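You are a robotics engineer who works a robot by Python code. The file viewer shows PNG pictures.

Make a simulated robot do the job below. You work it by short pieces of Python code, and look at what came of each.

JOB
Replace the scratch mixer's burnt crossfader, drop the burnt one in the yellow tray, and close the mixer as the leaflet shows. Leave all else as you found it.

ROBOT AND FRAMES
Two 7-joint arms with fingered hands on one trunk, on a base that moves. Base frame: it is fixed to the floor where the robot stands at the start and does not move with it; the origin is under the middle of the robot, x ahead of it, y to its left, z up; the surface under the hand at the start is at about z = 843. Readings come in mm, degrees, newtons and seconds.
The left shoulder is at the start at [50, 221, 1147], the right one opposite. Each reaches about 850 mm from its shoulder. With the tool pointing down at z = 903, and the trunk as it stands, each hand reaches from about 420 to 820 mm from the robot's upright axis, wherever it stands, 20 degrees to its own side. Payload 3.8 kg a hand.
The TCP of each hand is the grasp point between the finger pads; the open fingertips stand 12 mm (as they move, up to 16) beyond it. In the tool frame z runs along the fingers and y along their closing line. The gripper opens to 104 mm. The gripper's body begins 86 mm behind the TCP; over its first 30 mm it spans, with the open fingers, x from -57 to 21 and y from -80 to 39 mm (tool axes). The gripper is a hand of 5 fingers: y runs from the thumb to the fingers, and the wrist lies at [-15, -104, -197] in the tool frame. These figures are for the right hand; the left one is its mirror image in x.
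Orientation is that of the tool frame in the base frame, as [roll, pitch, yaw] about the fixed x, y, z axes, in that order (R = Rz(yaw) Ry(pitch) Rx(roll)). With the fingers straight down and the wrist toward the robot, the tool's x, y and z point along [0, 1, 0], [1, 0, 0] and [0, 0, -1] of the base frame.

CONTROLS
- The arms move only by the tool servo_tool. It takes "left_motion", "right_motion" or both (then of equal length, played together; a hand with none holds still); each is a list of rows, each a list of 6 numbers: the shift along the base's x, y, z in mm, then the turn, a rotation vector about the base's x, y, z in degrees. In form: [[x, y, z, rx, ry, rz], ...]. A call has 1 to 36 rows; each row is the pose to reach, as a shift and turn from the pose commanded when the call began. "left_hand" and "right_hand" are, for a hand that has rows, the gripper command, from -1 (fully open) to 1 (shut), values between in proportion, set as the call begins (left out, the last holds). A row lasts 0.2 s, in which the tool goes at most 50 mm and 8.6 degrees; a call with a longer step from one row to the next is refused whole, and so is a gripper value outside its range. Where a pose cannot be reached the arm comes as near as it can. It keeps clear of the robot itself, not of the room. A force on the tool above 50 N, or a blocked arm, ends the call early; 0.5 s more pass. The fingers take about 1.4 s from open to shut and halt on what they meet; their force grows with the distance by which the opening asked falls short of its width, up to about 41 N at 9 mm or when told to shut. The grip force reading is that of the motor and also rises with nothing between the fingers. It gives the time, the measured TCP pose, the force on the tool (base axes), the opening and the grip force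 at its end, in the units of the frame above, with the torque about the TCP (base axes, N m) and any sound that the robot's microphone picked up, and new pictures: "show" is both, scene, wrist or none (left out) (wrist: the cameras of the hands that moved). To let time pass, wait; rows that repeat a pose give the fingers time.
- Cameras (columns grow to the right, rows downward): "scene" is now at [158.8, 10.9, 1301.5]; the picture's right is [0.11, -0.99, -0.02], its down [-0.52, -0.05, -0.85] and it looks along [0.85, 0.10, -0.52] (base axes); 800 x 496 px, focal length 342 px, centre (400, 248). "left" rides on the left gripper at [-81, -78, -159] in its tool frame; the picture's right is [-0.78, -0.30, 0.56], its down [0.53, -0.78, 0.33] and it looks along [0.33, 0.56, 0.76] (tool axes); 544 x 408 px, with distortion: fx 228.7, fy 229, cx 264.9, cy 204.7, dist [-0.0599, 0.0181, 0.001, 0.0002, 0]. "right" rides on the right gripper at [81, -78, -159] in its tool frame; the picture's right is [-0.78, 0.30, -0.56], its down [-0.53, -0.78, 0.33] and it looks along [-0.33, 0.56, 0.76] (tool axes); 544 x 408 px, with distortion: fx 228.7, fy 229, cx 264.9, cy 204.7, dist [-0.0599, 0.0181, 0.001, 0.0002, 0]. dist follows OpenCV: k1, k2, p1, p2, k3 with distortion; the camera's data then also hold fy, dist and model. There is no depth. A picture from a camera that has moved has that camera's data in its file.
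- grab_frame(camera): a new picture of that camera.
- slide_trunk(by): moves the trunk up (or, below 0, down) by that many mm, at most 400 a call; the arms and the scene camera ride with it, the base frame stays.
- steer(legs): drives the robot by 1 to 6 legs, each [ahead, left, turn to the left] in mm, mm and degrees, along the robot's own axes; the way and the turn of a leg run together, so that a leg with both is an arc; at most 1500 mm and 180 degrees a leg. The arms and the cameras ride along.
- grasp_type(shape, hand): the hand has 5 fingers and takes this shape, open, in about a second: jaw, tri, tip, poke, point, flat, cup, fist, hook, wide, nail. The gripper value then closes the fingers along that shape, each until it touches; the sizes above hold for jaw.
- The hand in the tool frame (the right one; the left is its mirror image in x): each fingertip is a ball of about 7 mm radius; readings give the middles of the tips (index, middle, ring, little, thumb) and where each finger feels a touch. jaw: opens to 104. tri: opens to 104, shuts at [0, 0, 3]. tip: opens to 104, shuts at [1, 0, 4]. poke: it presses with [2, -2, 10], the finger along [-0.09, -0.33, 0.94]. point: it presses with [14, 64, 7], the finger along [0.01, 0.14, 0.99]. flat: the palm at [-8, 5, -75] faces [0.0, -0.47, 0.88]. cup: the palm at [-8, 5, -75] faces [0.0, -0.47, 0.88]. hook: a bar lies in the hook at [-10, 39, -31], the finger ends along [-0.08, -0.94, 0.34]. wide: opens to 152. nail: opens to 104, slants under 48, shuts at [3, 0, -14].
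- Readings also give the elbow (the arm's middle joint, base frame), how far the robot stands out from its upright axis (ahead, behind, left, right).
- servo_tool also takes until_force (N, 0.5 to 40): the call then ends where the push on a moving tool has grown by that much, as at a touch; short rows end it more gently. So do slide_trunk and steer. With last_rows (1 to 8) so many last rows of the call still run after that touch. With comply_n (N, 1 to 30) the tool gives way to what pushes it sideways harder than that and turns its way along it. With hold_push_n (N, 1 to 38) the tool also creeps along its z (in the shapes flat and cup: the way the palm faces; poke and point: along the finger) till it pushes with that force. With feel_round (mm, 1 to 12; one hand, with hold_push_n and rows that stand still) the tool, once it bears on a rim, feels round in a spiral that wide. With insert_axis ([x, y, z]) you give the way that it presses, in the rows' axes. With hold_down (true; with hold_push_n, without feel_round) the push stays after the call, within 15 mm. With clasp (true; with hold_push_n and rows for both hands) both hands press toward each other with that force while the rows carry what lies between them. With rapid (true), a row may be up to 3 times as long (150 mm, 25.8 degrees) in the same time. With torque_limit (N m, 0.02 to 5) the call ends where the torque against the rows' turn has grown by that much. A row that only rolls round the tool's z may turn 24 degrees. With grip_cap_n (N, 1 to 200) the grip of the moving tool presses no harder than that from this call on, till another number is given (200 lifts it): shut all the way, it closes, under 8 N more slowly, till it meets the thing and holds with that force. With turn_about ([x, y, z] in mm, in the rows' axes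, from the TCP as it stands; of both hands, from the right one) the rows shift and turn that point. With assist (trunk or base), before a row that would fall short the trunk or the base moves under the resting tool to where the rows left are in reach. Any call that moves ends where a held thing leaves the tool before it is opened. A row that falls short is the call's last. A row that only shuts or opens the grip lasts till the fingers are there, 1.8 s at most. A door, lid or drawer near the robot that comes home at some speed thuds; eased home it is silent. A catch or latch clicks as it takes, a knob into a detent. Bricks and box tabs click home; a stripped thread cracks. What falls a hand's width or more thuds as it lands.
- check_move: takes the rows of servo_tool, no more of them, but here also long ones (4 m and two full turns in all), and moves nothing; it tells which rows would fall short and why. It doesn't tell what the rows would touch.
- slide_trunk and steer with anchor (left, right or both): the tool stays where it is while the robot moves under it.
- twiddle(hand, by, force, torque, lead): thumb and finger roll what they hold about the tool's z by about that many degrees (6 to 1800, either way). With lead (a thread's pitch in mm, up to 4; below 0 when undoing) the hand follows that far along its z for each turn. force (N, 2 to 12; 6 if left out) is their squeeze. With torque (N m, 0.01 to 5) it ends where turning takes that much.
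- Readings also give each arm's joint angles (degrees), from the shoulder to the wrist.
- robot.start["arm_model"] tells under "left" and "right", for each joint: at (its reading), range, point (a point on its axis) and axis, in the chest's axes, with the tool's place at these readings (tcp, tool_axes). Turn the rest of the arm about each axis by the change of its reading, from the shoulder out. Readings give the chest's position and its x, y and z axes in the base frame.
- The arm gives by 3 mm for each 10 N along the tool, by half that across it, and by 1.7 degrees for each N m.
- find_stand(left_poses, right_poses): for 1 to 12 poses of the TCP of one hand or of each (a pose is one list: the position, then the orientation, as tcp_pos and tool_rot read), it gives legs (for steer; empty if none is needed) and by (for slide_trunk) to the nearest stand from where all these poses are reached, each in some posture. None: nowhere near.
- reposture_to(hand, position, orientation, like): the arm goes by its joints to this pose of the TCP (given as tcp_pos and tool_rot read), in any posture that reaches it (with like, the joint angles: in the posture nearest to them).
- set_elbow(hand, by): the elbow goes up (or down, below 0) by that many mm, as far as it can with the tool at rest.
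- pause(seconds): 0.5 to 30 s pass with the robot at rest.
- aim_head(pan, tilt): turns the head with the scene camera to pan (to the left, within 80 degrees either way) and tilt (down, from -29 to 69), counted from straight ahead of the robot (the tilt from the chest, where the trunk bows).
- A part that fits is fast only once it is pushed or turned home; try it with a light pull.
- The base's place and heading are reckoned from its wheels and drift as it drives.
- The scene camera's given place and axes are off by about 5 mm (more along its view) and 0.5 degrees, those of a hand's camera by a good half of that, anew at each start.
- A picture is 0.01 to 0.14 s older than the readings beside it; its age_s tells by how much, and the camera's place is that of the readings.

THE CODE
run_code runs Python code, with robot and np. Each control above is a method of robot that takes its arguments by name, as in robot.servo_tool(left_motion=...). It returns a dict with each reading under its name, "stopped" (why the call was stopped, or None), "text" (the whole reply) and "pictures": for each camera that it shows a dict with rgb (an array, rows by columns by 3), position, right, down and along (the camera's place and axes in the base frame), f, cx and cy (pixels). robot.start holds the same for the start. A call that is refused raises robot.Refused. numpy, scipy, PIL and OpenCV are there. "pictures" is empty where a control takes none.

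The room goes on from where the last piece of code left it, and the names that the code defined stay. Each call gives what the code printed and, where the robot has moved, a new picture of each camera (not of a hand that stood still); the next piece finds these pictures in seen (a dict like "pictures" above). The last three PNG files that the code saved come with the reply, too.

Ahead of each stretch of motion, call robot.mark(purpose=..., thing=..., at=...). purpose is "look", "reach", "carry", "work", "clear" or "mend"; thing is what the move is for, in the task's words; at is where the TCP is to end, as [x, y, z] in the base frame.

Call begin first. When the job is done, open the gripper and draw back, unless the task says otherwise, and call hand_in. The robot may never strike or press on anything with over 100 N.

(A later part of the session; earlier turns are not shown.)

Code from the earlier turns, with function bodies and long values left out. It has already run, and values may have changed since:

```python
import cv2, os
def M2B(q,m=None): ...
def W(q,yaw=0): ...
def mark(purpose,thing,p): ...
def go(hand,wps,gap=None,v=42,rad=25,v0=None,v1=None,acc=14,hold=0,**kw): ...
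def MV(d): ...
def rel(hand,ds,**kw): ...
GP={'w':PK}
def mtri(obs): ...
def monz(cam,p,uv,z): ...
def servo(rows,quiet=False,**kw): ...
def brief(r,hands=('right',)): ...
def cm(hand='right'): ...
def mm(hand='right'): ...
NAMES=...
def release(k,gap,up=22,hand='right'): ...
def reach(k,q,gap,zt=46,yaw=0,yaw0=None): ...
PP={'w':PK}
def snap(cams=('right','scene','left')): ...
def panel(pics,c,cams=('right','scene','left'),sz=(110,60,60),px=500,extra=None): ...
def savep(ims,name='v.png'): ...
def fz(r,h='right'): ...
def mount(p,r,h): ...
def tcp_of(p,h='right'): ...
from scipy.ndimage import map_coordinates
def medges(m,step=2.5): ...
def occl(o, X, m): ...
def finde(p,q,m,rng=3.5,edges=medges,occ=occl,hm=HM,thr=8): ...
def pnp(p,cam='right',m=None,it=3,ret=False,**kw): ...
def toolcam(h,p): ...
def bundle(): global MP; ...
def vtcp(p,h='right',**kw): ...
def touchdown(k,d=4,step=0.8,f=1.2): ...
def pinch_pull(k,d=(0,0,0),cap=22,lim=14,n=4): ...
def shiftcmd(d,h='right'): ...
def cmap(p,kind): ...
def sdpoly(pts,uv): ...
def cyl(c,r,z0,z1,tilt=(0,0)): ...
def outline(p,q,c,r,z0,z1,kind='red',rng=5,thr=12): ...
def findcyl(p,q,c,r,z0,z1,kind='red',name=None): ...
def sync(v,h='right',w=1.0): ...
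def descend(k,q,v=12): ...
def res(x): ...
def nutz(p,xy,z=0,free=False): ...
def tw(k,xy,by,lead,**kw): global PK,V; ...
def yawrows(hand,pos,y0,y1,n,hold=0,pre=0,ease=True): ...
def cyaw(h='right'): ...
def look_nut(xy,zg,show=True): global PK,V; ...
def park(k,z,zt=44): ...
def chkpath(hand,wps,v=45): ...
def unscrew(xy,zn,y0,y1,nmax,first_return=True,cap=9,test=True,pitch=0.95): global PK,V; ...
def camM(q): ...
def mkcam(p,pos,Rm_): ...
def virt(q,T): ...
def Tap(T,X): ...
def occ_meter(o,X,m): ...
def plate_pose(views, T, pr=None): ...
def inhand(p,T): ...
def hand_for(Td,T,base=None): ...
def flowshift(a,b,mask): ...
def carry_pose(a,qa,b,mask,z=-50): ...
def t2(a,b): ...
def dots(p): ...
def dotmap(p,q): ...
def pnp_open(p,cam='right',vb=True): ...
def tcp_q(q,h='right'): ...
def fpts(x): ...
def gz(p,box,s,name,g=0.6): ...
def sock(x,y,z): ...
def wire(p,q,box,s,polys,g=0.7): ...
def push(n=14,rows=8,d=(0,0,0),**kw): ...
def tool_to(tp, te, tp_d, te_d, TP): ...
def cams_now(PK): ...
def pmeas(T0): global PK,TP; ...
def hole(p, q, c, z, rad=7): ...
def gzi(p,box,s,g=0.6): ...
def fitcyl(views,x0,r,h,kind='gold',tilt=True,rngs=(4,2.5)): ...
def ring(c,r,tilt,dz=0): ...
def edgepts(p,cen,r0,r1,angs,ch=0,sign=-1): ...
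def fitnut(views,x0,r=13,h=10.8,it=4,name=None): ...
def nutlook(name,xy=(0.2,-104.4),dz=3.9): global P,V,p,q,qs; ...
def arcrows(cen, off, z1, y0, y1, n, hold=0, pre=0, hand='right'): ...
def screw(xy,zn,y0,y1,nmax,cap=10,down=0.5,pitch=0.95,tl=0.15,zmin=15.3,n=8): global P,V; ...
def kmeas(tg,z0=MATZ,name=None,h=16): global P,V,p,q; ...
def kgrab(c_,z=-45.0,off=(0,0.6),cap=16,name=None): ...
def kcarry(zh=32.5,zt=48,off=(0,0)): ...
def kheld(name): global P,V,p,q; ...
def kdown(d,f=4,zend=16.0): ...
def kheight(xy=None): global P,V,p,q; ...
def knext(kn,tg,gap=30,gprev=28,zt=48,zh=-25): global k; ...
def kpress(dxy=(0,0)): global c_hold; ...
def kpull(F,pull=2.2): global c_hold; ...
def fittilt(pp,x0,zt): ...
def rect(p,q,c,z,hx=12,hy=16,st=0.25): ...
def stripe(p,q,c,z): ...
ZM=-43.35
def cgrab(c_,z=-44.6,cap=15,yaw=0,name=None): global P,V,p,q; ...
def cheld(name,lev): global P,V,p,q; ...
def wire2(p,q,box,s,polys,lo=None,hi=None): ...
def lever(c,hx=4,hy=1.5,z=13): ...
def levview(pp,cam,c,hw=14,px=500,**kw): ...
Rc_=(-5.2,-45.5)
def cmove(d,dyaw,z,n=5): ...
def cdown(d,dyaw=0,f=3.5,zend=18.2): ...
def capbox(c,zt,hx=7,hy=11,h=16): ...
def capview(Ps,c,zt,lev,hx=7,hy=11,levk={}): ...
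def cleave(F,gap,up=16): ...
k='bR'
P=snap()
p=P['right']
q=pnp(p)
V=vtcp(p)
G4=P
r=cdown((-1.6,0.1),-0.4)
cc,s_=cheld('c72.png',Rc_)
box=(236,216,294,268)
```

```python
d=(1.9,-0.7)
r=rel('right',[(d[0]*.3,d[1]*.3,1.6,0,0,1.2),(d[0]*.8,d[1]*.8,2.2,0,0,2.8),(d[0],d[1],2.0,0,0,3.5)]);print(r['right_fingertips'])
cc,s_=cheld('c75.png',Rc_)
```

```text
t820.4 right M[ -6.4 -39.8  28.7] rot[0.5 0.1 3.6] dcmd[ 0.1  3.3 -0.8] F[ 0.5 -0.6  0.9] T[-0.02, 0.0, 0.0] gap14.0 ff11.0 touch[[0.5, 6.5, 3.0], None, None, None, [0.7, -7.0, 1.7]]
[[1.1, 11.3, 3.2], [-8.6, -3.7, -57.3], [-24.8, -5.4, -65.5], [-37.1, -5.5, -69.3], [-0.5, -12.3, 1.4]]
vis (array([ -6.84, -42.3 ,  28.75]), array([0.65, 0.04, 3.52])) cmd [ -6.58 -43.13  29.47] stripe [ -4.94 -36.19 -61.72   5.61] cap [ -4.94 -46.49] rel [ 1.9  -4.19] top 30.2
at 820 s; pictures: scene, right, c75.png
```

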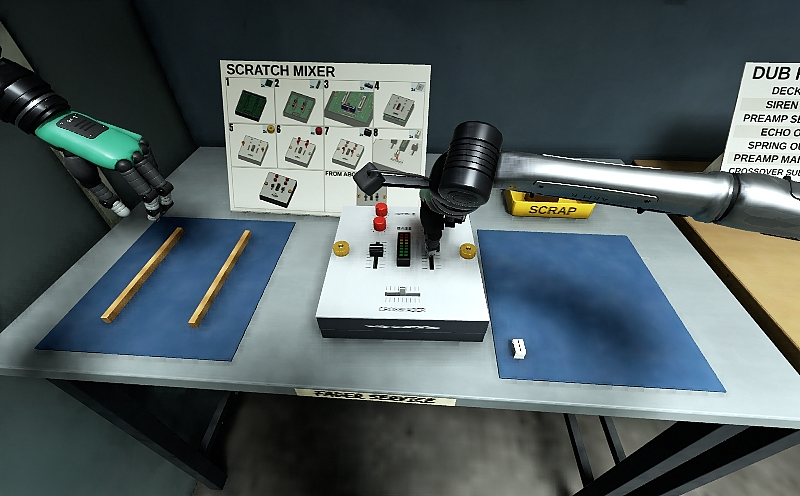

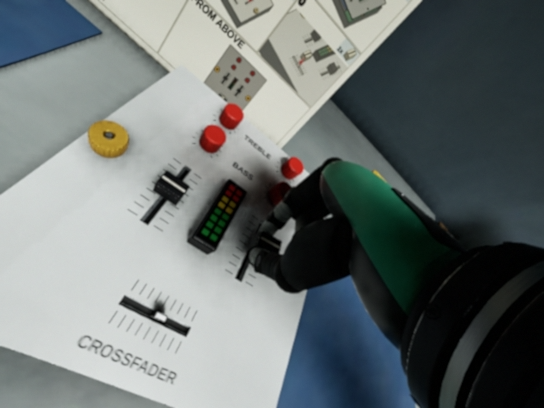

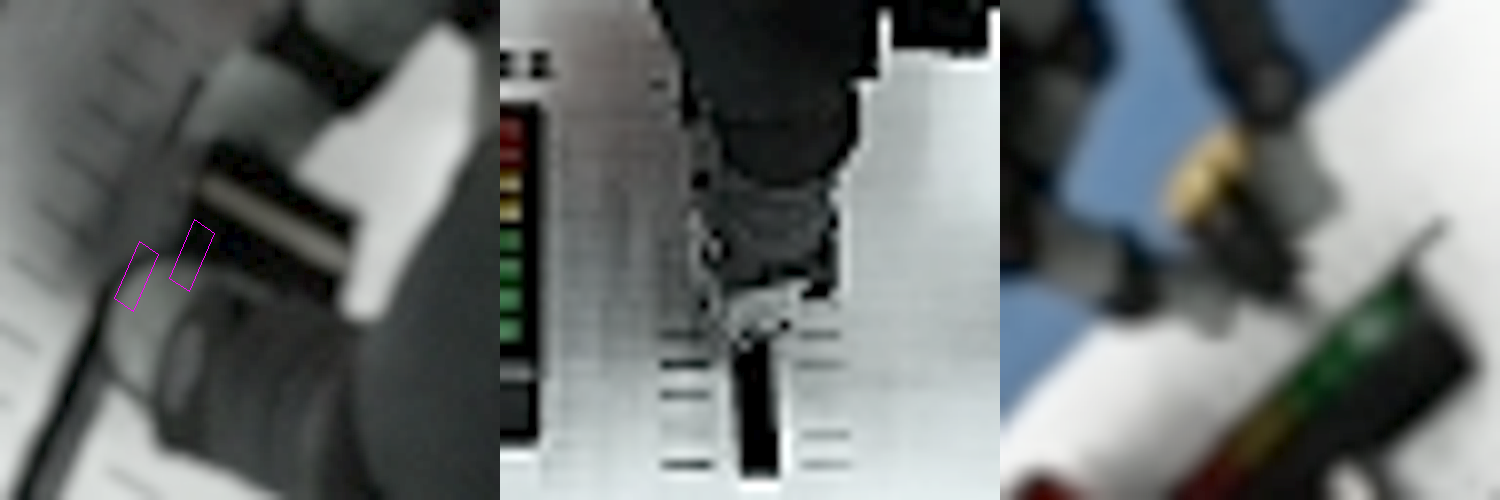

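```python
d=(0.1,0.6);ya=-4.2
rows=[(d[0]*.6,d[1]*.6,0.4,0,0,ya*.6),(d[0],d[1],0.2,0,0,ya)]+[(d[0],d[1],-z,0,0,ya) for z in (0.8,2,3.4,5,7,9,10.8)]
r=rel('right',rows,until_force=3.5);print(r['right_fingertips'])
cc,s_=cheld('c76.png',Rc_)
```

```text
t822.5 right M[ -5.9 -40.3  19.2] rot[ 0.4 -0.  -0.4] dcmd[0.5 2.2 0.5] F[ 0.4 -1.1 -0.3] T[-0.02, -0.02, 0.0] gap12.2 ff11.2 touch[[1.1, 8.2, 2.5], None, None, None, [0.3, -6.8, 2.9]]
[[1.1, 11.3, 3.2], [-8.6, -3.7, -57.3], [-24.8, -5.4, -65.5], [-37.1, -5.5, -69.3], [-0.4, -12.1, 3.0]]
vis (array([ -6.52, -41.79,  18.75]), array([ 0.66, -0.01, -0.56])) cmd [ -6.48 -42.53  18.67] stripe [ -5.12 -35.07 -60.88   1.12] cap [ -5.12 -45.37] rel [ 1.4  -3.58] top 20.2
at 823 s; pictures: scene, right, c76.png
```

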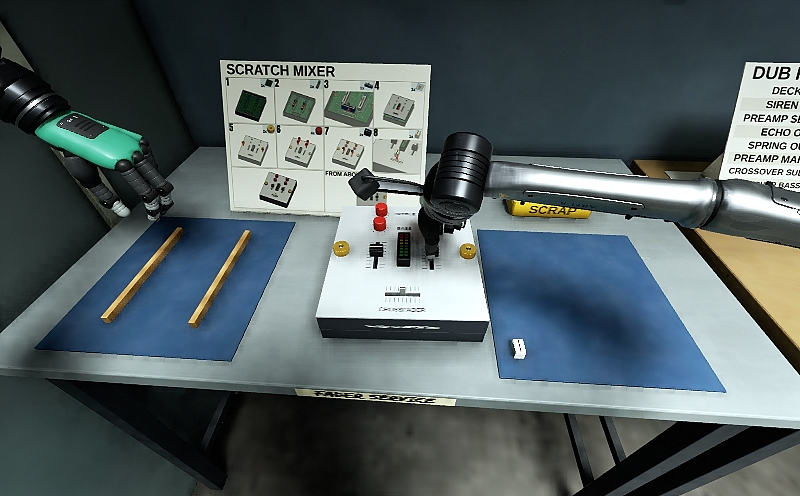

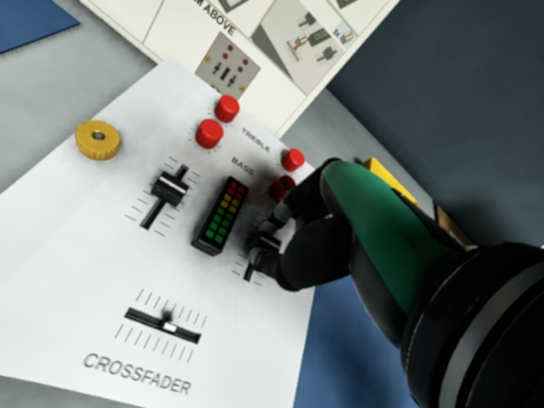

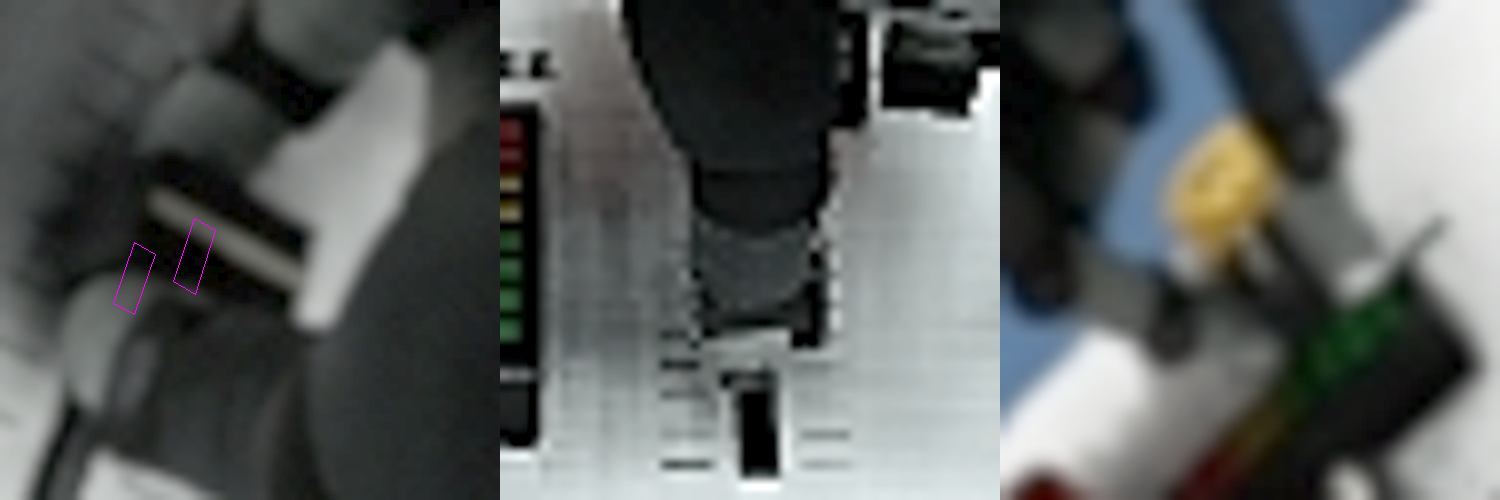

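```python
PX=P
mark("work",NAMES[k],M2B((-5.1,-45.5,17)))
r=rel('right',[(0.1,-0.3,-z) for z in (1,2.2,3.4,4.6,5.6,6.6,7.4)],until_force=9,right_hand=1,grip_cap_n=13);print(r['right_fingertips']);Fp=fz(r)
P=snap();p=P['right'];q=pnp(p);V=vtcp(p);print(V,stripe(p,q,(-5.1,-45.5),19))
X0=(-88,-0.6)
savep([np.hstack([levview(p,'right',X0,16,hx=1.5,hy=4,z=14),levview(P['scene'],'scene',X0,12,hx=1.5,hy=4,z=14),levview(P['left'],'left',X0,12,hx=1.5,hy=4,z=14)]),
 np.hstack([levview(GP['bR']['right'],'right',(-88,0),16,hx=1.5,hy=4,z=14),levview(GP['bR']['scene'],'scene',(-88,0),12,hx=1.5,hy=4,z=14),levview(GP['bR']['left'],'left',(-88,0),12,hx=1.5,hy=4,z=14)])],'c77.png')
```

```text
t824.2 right M[ -6.3 -41.4  12.5] rot[ 0.8 -0.2 -0.4] dcmd[0.1 1.5 1.2] F[-0.1 -0.3  6.6] T[-0.01, -0.01, -0.02] gap12.3 ff13.3 touch[[1.3, 8.3, 2.9], None, None, None, [0.8, -7.1, 3.1]]
[[1.1, 11.3, 3.2], [-8.6, -3.7, -57.3], [-24.8, -5.4, -65.5], [-37.1, -5.5, -69.3], [1.3, -12.4, 2.3]]
(array([ -5.79, -42.83,  14.21]), array([ 0.71, -0.17, -0.53])) [ -5.62 -34.21 -59.82   1.82]
at 824 s; pictures: scene, right, c77.png
```

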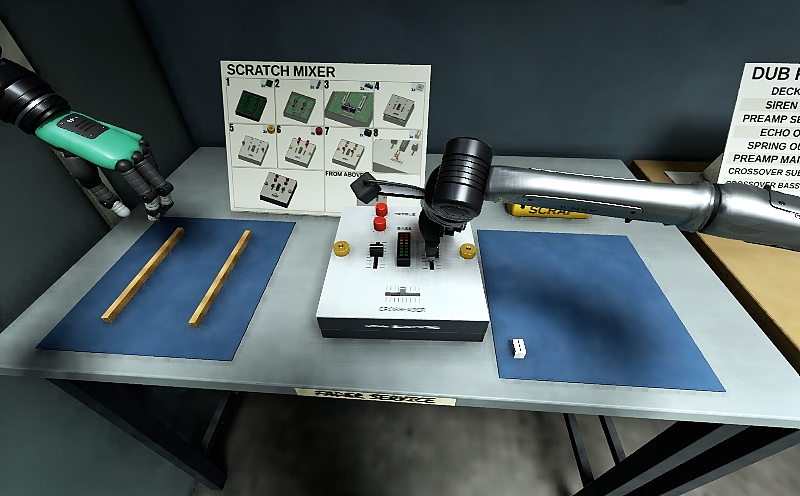

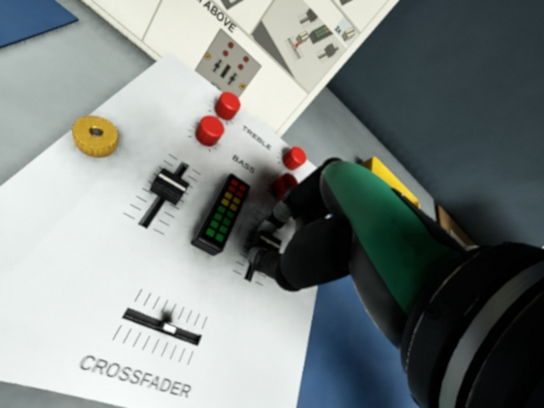

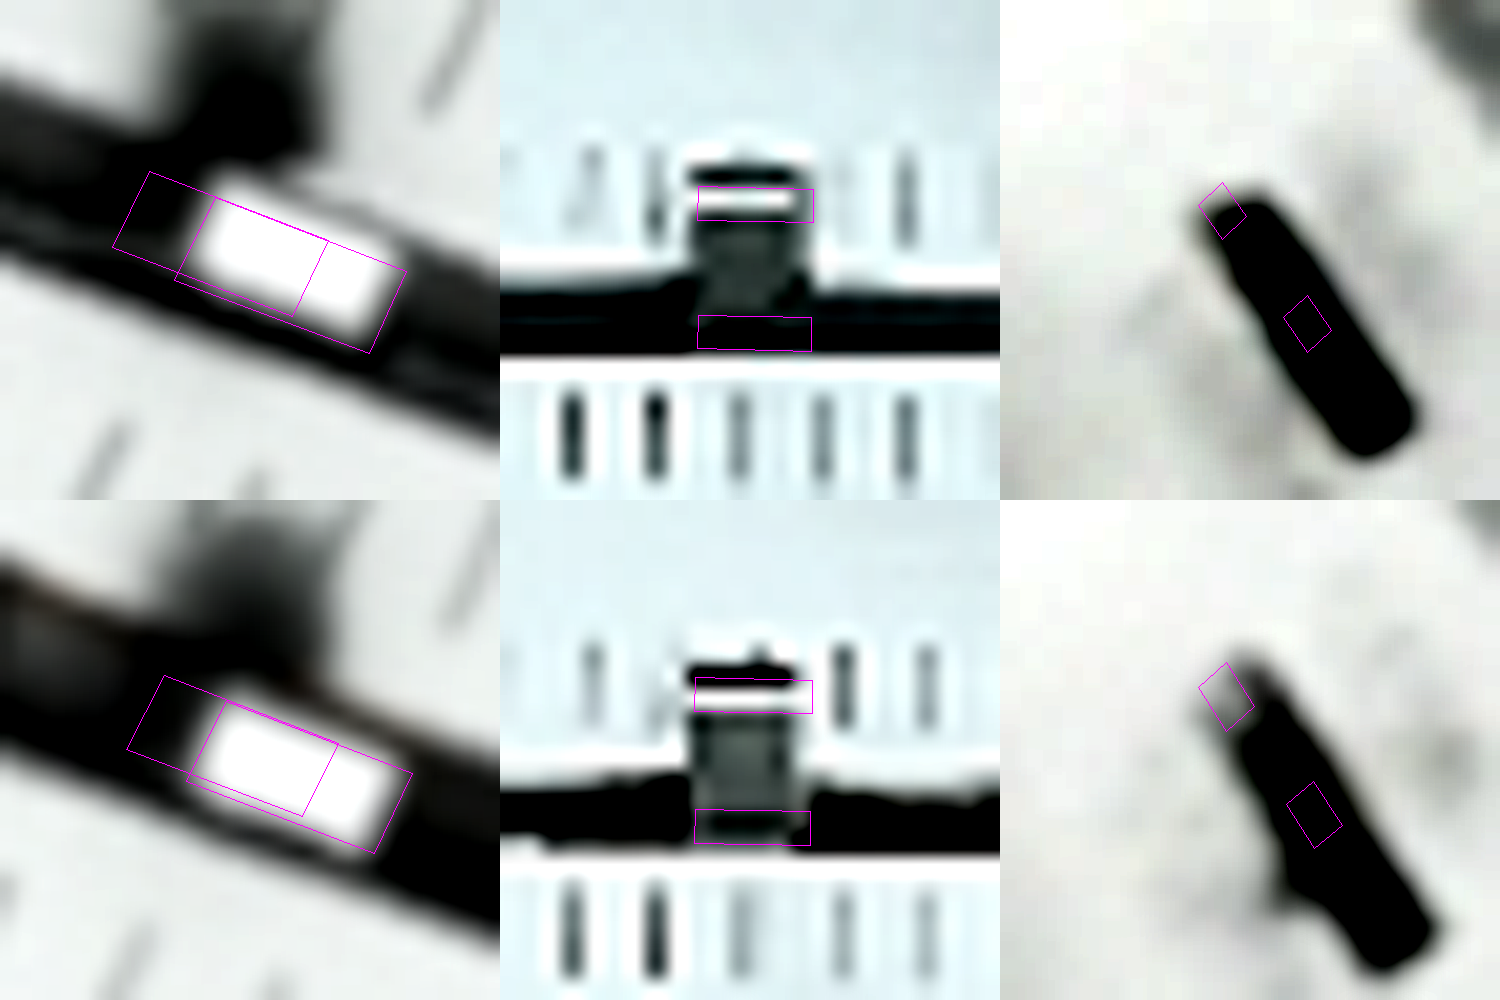

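```python
c_hold=cm()+[0,0,0.56*Fp-1.0];Vh=V[0]+[0,0,1.0]
r=cleave(Fp,25);sync(mm()+[0.3,-1.3,0.8])
k='w';tg=np.array([-141.5,-168.5]);mark("reach",NAMES[k],M2B((*tg,-43)));c=cm()
r=go('right',[W((c[0]-2,c[1]-2,50),-0.7),W((tg[0]+4,tg[1]+2,40),-0.5),W((tg[0],tg[1],-24),-0.5)],gap=34,v=46,rad=26,v0=12,v1=3,acc=11,hold=1)
P=snap();p=P['right'];q=pnp(p);V=vtcp(p);print(V,cm())
def rimg(pp,c,z,s=3,hx=18,hy=16):
    im,xs,ys=rect(pp,pnp(pp),c,z,hx,hy);im=np.clip(im,0,255);im=(255*(im/max(im.max(),1))**0.8).astype('u1')[::-1,::-1];im=cv2.resize(im,None,fx=s,fy=s,interpolation=cv2.INTER_CUBIC)
    f_=lambda x,y:(int(round((hy-y)*4*s+s/2)),int(round((hx-x)*4*s+s/2)))
    for x in (-11,0,11): cv2.line(im,f_(x,16),f_(x,9),(255,0,255),1);cv2.line(im,f_(x,-9),f_(x,-16),(255,0,255),1)
    for y in (-7,0,7): cv2.line(im,f_(18,y),f_(13,y),(255,0,255),1);cv2.line(im,f_(-13,y),f_(-18,y),(255,0,255),1)
    return im
savep([np.hstack([rimg(GP['w']['right'],(-88,0),19),rimg(PP['w']['right'],tg,ZM),rimg(p,tg,ZM),rimg(G4['right'],tg,ZM)])],'c78.png')
```

```text
t824.8 right M[ -6.3 -41.5  12.8] rot[ 0.6 -0.  -0.4] dcmd[ 0.1  1.3 -1. ] F[-0.1 -0.1  2.7] T[-0.04, -0.02, 0.01] gap12.3 ff12.8 touch[[1.2, 8.0, 2.8], None, None, None, [1.0, -6.9, 2.3]]
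t827.0 right M[ -6.  -41.8  27.9] rot[ 0.6 -0.  -0.4] dcmd[ 0.4  1.  -1.9] F[ 0.1 -0.8  0.2] T[-0.01, -0.04, 0.0] gap26.0 ff0.1 touch
t829.4 right M[-142.7 -167.6  -25.2] rot[0.6 0.  0.1] dcmd[-1.2  0.9 -1.2] F[-0.8  0.9  0.3] T[0.0, -0.04, -0.02] gap32.2 ff0.1 touch
(array([-141.85, -168.34,  -23.62]), array([ 0.15,  0.01, -0.32])) [-141.5 -168.5  -24. ]
at 829 s; pictures: scene, right, c78.png
```

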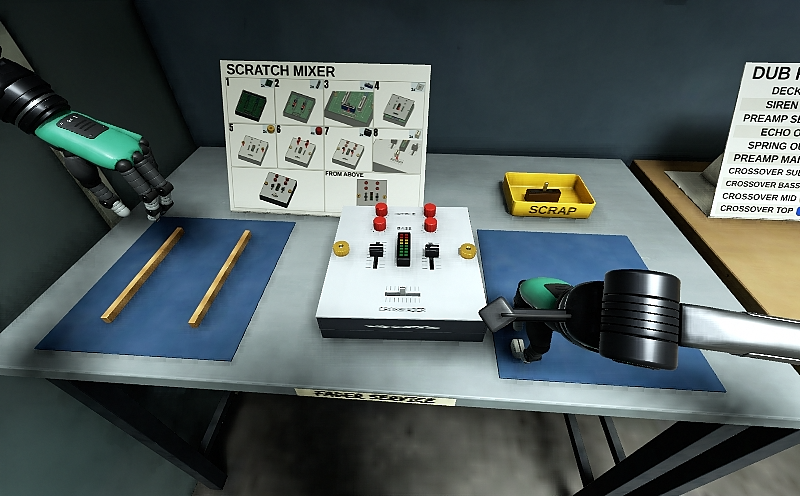

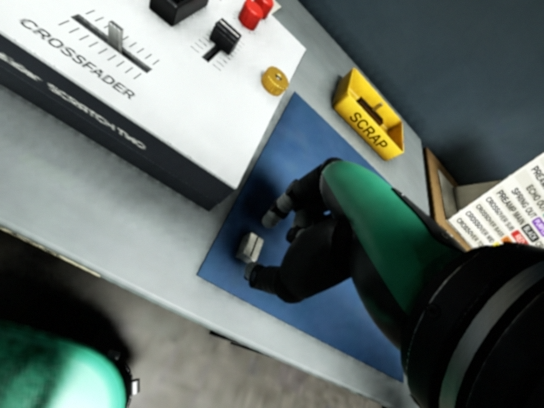

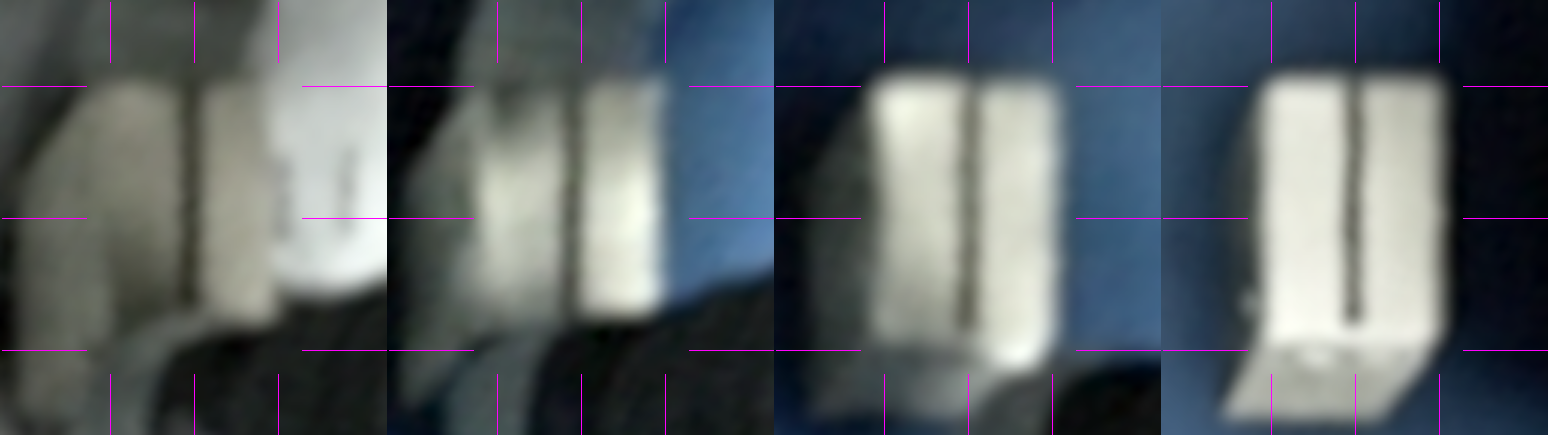

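```python
def wmeas(p,q,c,z):
    c=np.array(c[:2],float);im,xs,ys=rect(p,q,c,z,18,16);g=im[...,0];ii=[i for i in range(len(xs)) if -5<=xs[i]<=8];m=np.abs(ys)<=4.5;cy=[]
    from scipy.ndimage import gaussian_filter1d as gf
    for i in ii:
        pr=(gf(g[i],10)-g[i])[m];w=np.clip(pr-0.5*pr.max(),0,None);cy.append((w@ys[m])/w.sum())
    a,b=np.polyfit(xs[ii],cy,1)
    pr=np.mean([map_coordinates(g,[np.arange(len(xs)),(a*xs+b+o-ys[0])/0.25],order=1) for o in (-2.5,-3,-3.5,2.5,3,3.5,4)],0);d=-(pr[4:]-pr[:-4]);x2=xs[2:-2];j=np.argmax(np.where((x2>7)&(x2<16),d,-1e9));w=np.clip(d[j-5:j+6]-.5*d[j],0,None)
    return np.array([c[0]+(w@x2[j-5:j+6])/w.sum()-11,c[1]+b,np.degrees(np.arctan(a))])
print('seated',wmeas(GP['w']['right'],pnp(GP['w']['right']),(-88,0),19));w_m=wmeas(p,q,tg,ZM);print('mat',w_m)
r=cgrab((w_m[0]-0.4,w_m[1]-0.5),z=-44.2,cap=11,yaw=-0.5)
w_m=wmeas(p,q,V[0],ZM);G5=P;dzc=V[0][2]-ZM;off=w_m[:2]-V[0][:2];print(w_m,off,dzc)
WT=np.array([-87.3,-0.25])
if r is not None and 14<r['right_finger_gap']<24:
    mark("carry",NAMES[k],M2B((*WT,18)));sync(V[0],w=0.6);c=cm()
    r=go('right',[W((c[0],c[1]+2,44),-0.5),W((WT[0]-off[0]-1,WT[1]-off[1]-3,48),-0.3),W((*(WT-off),33),-0.3)],v=44,rad=24,v0=7,v1=3,acc=11,hold=1);print(r['right_fingertips'])
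def wheld(name):
    global P,p,q,V
    P=snap();p=P['right'];q=pnp(p);V=vtcp(p);zt=V[0][2]-dzc;w_m=wmeas(p,q,V[0],zt);print('vis',V,'cmd',cm(),'cap',w_m,'rel',w_m[:2]-V[0][:2],'top',round(zt,1))
    a=capview(P,w_m,zt,(-87.75,-0.6),hx=11,hy=7,levk=dict(hx=1.5,hy=4,z=14));b=np.hstack([rimg(GP['w']['right'],(-87.5,0.35),19),rimg(p,w_m,zt),rimg(G5['right'],wmeas(G5['right'],pnp(G5['right']),tg,ZM),ZM)])
    savep([a,np.pad(b,((0,0),(0,1500-b.shape[1]),(0,0)))],name);return w_m
w_m=wheld('c79.png')
```

```text
seated [-88.01   0.23  -0.63]
mat [-141.15 -168.68   -0.34]
t830.6 right M[-140.3 -168.6  -44.1] rot[0.6 0.1 0.1] dcmd[1.2 0.6 0.1] F[ 0.1 -0.4 -0.9] T[-0.03, 0.0, 0.0] gap32.2 ff0.0 touch
t832.3 right M[-140.4 -168.5  -44.1] rot[0.6 0.1 0.1] dcmd[1.2 0.6 0.1] Fm[ 0.2 -0.   0.3] T[0.03, 0.01, -0.03] gap13.5 ff10.9 touch[[-0.1, 10.7, 4.2], None, None, None, [0.0, -12.1, 3.3]]
[[-0.2, 13.8, 3.5], [-8.3, -3.3, -53.9], [-24.6, -7.2, -62.1], [-36.8, -7.8, -66.1], [0.7, -16.8, 2.6]]
(array([-140.61, -168.86,  -42.7 ]), array([ 0.26,  0.03, -0.23])) [-141.55 -169.18  -44.2 ]
[-141.51 -168.55   -0.31] [-0.9   0.31] 0.6546415721917214
vis (array([-140.65, -168.85,  -42.65]), array([ 0.26,  0.04, -0.23])) cmd [-141.55 -169.18  -44.2 ] cap [-141.43 -168.55   -0.38] rel [-0.78  0.3 ] top -43.3
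at 832 s; pictures: scene, right, c79.png
```

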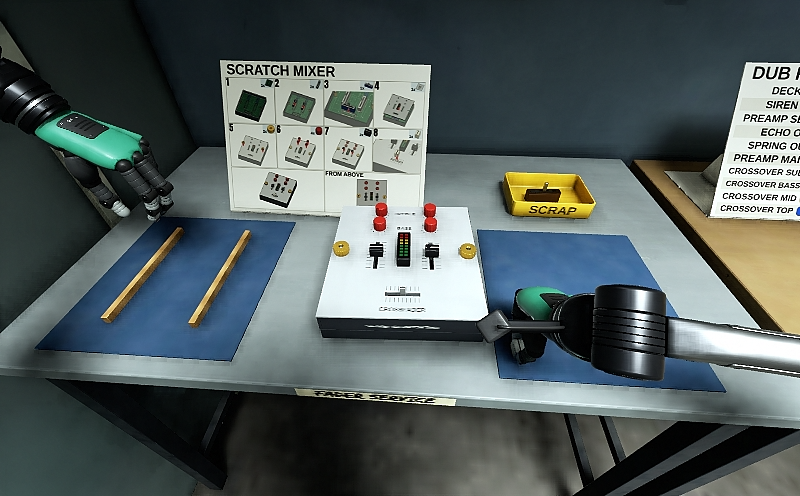

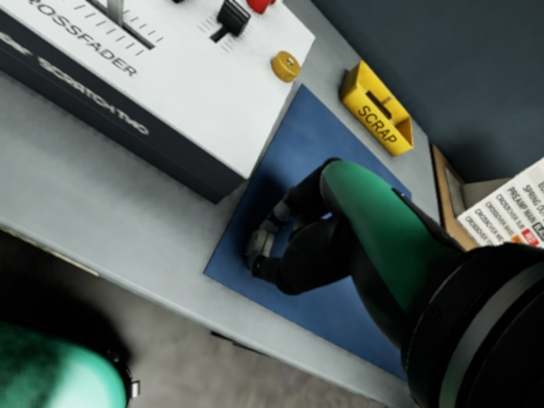

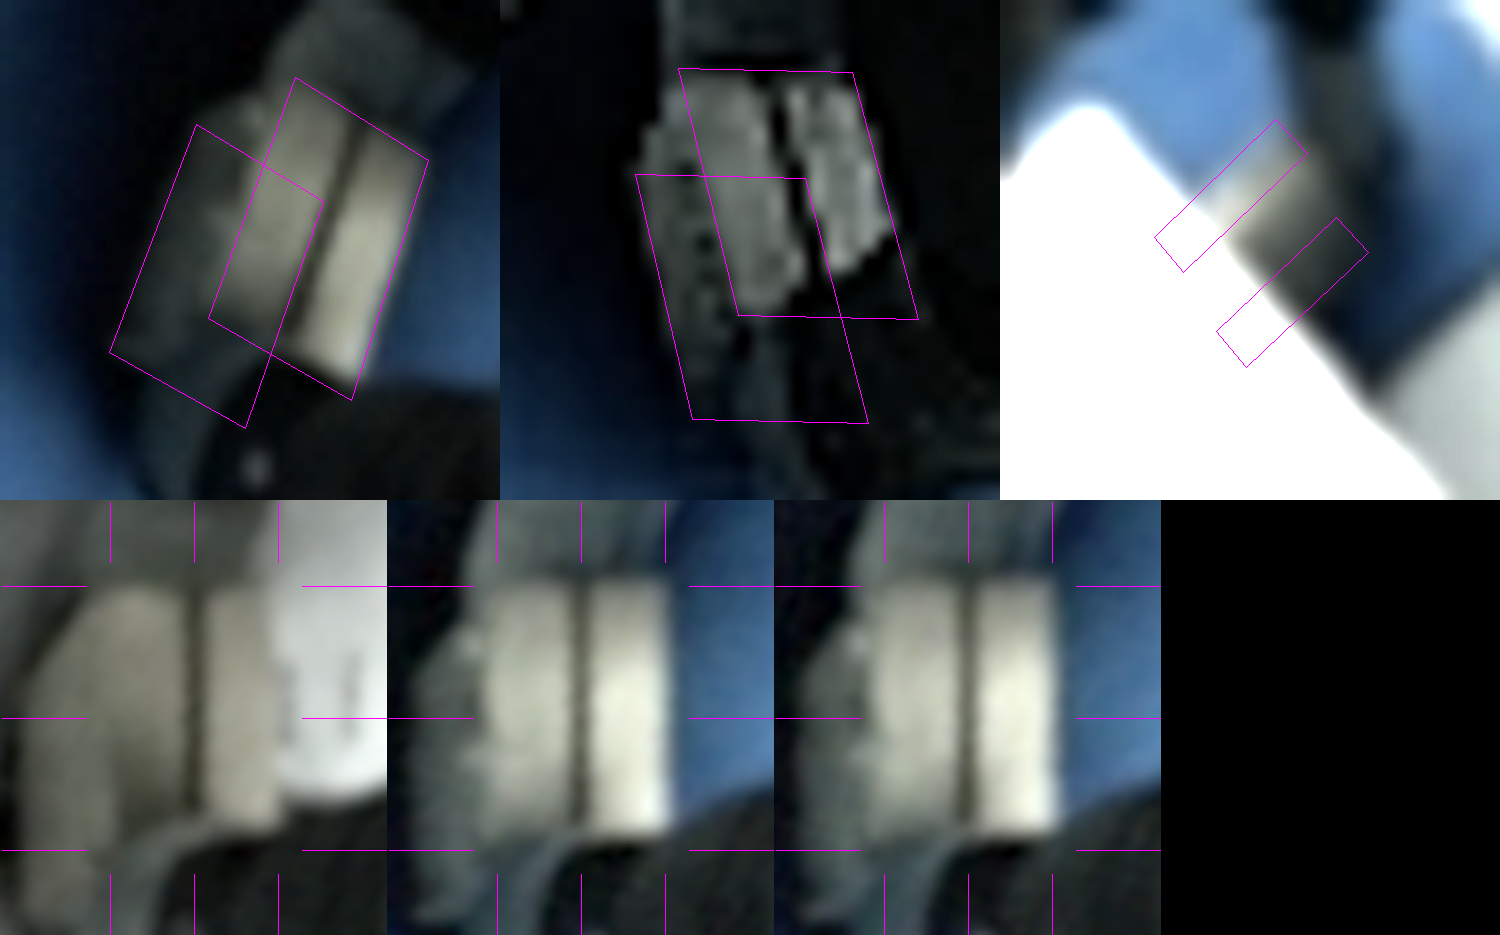

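```python
WT=np.array([-87.8,-0.4]);off=np.array([-0.85,0.3])
mark("carry",NAMES[k],M2B((*WT,18)));sync(V[0],w=0.6);c=cm()
r=go('right',[W((c[0],c[1]+2,46),-0.5),W((WT[0]-off[0]-1,WT[1]-off[1]-3,49),-0.3),W((*(WT-off),34.5),-0.3)],v=44,rad=24,v0=7,v1=3,acc=11,hold=1);print(r['right_fingertips'])
w_m=wheld('c80.png')
```

```text
t835.0 right M[-88.6  -0.3  34.2] rot[0.6 0.  0.1] dcmd[-1.6  0.4 -0.3] F[-0.2 -0.1 -0.2] T[-0.02, 0.0, 0.0] gap13.8 ff10.9 touch[[1.0, 9.3, 4.3], None, None, None, [-0.7, -12.5, 3.0]]
[[1.2, 14.2, 3.1], [-8.0, -2.4, -58.3], [-24.6, -3.6, -66.0], [-36.4, -6.3, -71.0], [0.7, -16.8, 2.6]]
vis (array([-88.76,  -0.81,  32.86]), array([ 0.57, -0.16, -0.05])) cmd [-86.95  -0.7   34.5 ] cap [-90.03  -0.5   -4.1 ] rel [-1.27  0.31] top 32.2
at 835 s; pictures: scene, right, c80.png
```

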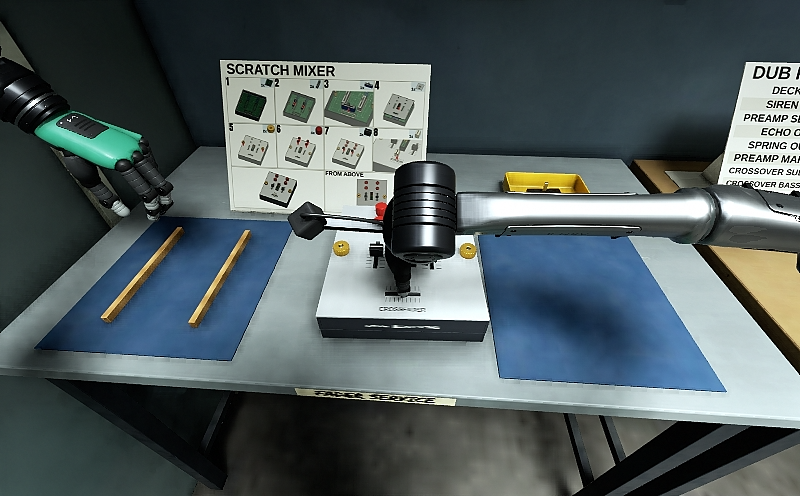

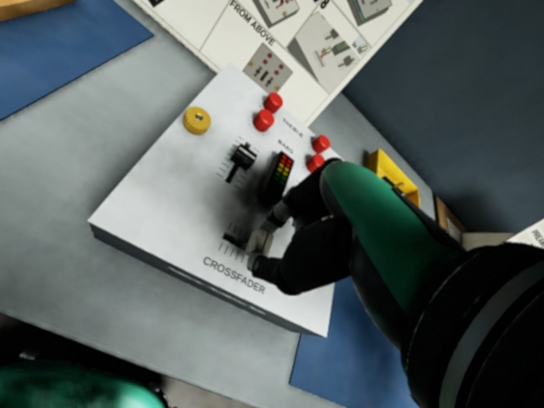

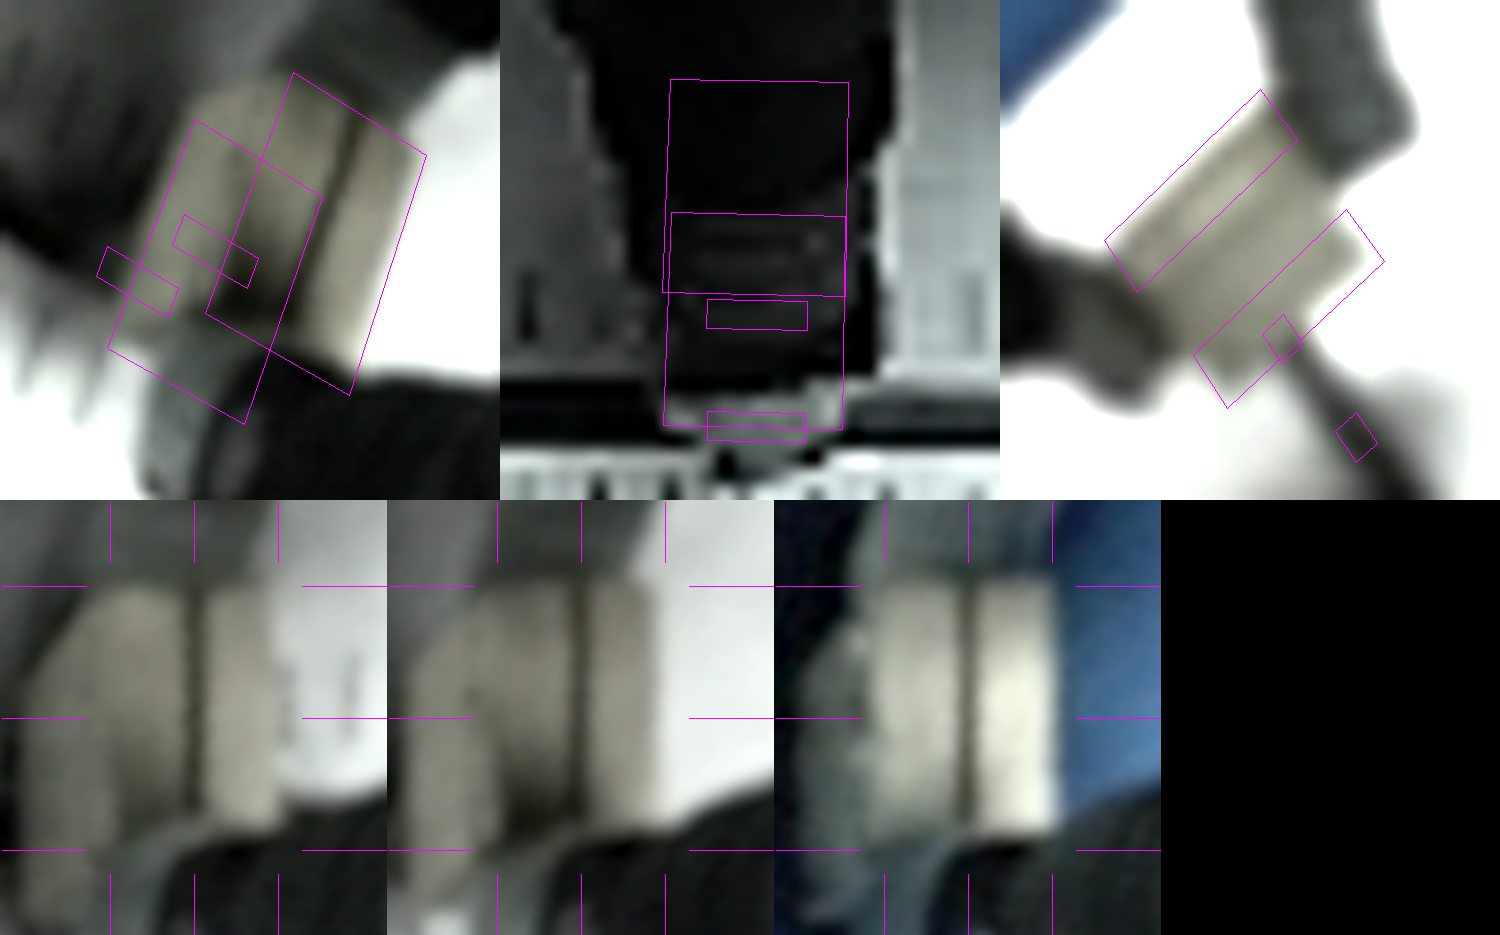

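```python
z0=V[0][2];d=(2.0,0.0)
rows=[(d[0]*.6,0,0),(d[0],0,-0.4)]+[(d[0],0,z-z0) for z in (31.4,30.2,29,27.5,25.5,23.5,21.8,20.4)]
r=rel('right',rows,until_force=3.5);print(r['right_fingertips'])
w_m=wheld('c81.png')
```

```text
t837.3 right M[-86.6   0.1  20.8] rot[0.6 0.  0.1] dcmd[-1.7  0.8 -1.3] F[ 0.2 -0.2  0.2] T[-0.01, 0.01, 0.01] gap13.8 ff11.1 touch[[0.8, 9.8, 4.3], None, None, None, [-0.2, -12.0, 3.2]]
[[1.2, 14.2, 3.1], [-8.0, -2.4, -58.3], [-24.6, -3.6, -66.0], [-36.4, -6.3, -71.0], [0.7, -16.8, 2.6]]
vis (array([-85.5 ,  -0.61,  20.66]), array([ 0.6 , -0.11, -0.04])) cmd [-84.95  -0.7   22.04] cap [-86.67  -0.24  -0.45] rel [-1.17  0.36] top 20.0
at 837 s; pictures: scene, right, c81.png
```

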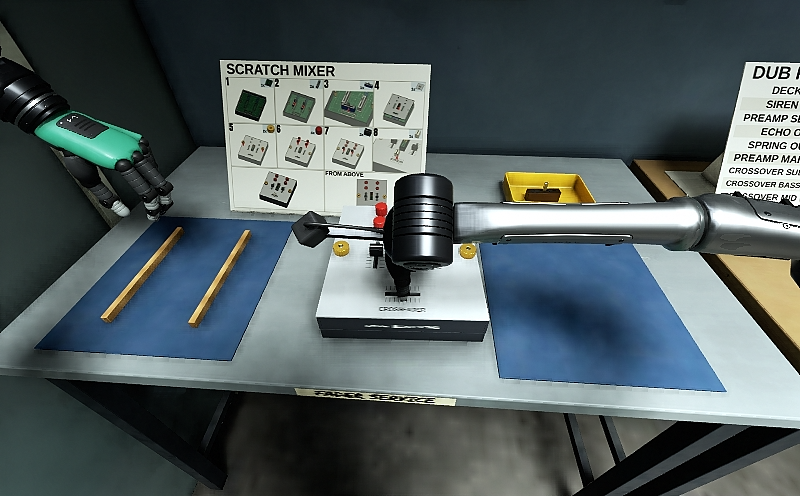

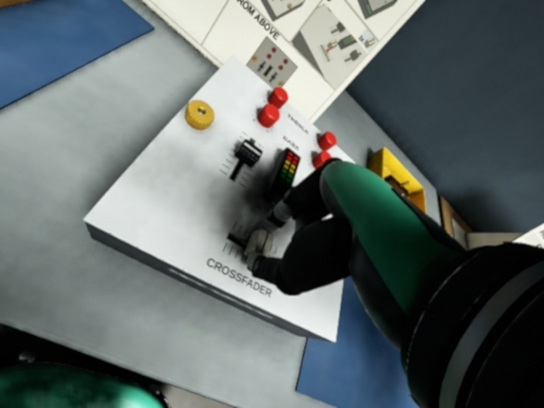

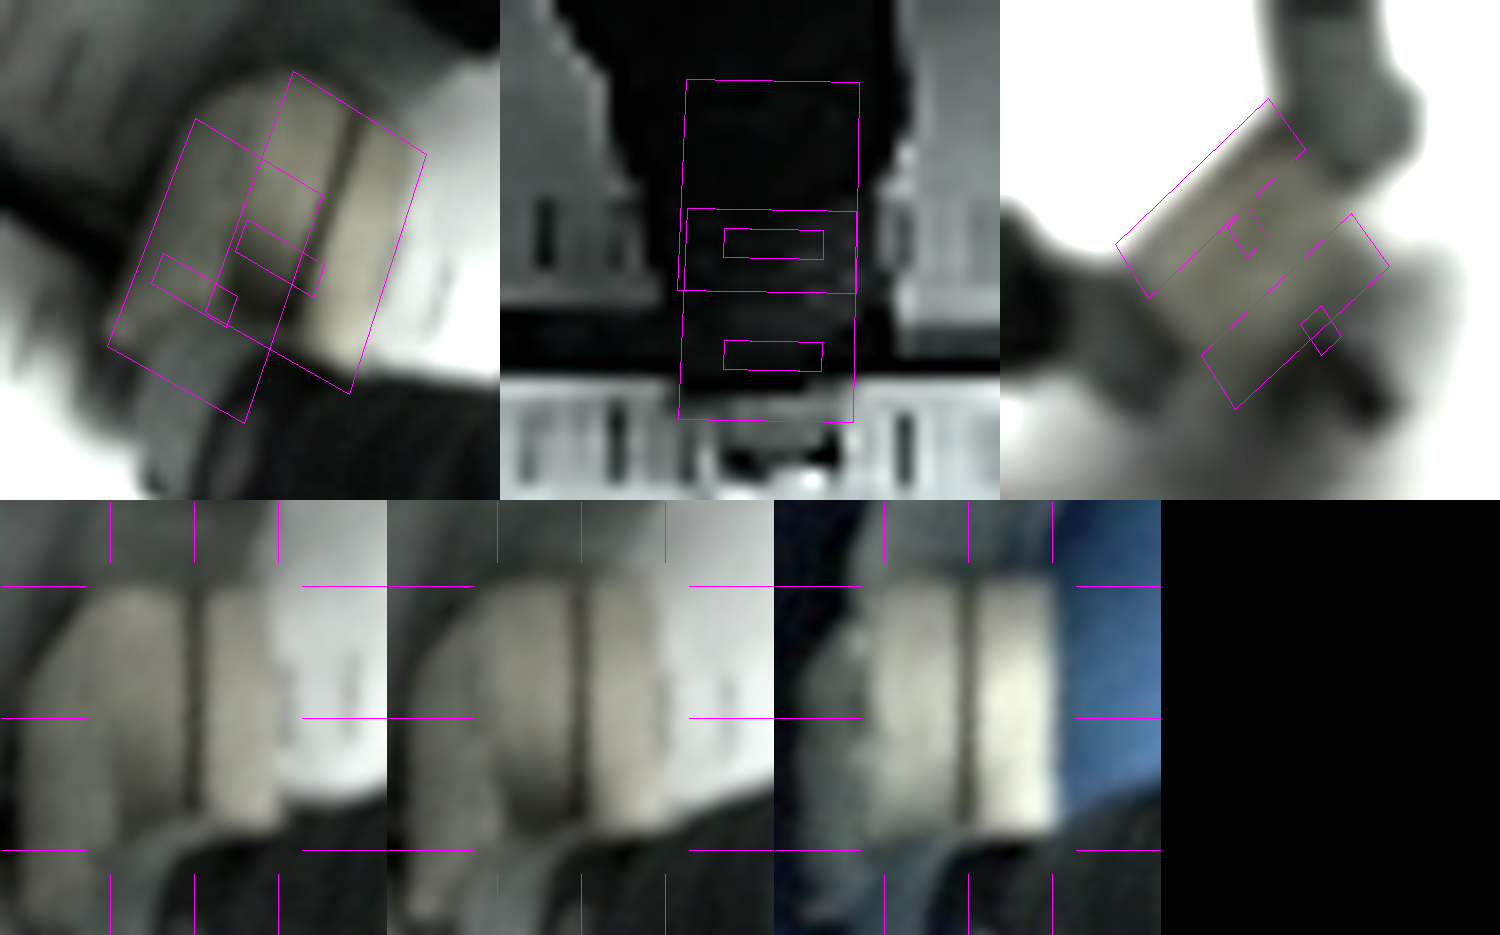

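```python
mark("work",NAMES[k],M2B((-86.5,-0.5,19)))
r=rel('right',[(-0.5,0,-z) for z in (1,2.2,3.4,4.6,5.6,6.6,7.6,8.4)],until_force=10,right_hand=1,grip_cap_n=14);print(r['right_fingertips']);Fp=fz(r)
P=snap();p=P['right'];q=pnp(p);V=vtcp(p);print(V,wmeas(p,q,(-87.5,-0.4),19))
savep([capview(P,(-87.5,-0.4),19,(-87.75,-0.6),hx=11,hy=7,levk=dict(hx=1.5,hy=4,z=14)),capview(GP['w'],(-87.7,0.2),19,(-87.9,0),hx=11,hy=7,levk=dict(hx=1.5,hy=4,z=14))],'c82.png')
```

```text
t839.1 right M[-86.9  -0.4  15.5] rot[ 0.7 -0.3  0.1] dcmd[-1.5  0.3  1.8] F[ 0.  -1.7  8.5] T[-0.01, 0.0, 0.01] gap15.1 ff13.9 touch[[2.2, 10.2, 3.5], None, None, None, [-0.4, -12.3, 3.0]]
[[2.1, 13.1, 3.9], [-8.0, -2.4, -58.3], [-24.6, -3.6, -66.0], [-36.4, -6.3, -71.0], [0.7, -16.8, 2.6]]
(array([-86.51,  -1.23,  16.71]), array([ 0.7 , -0.37, -0.09])) [-88.63   0.49   3.38]
at 839 s; pictures: scene, right, c82.png
```

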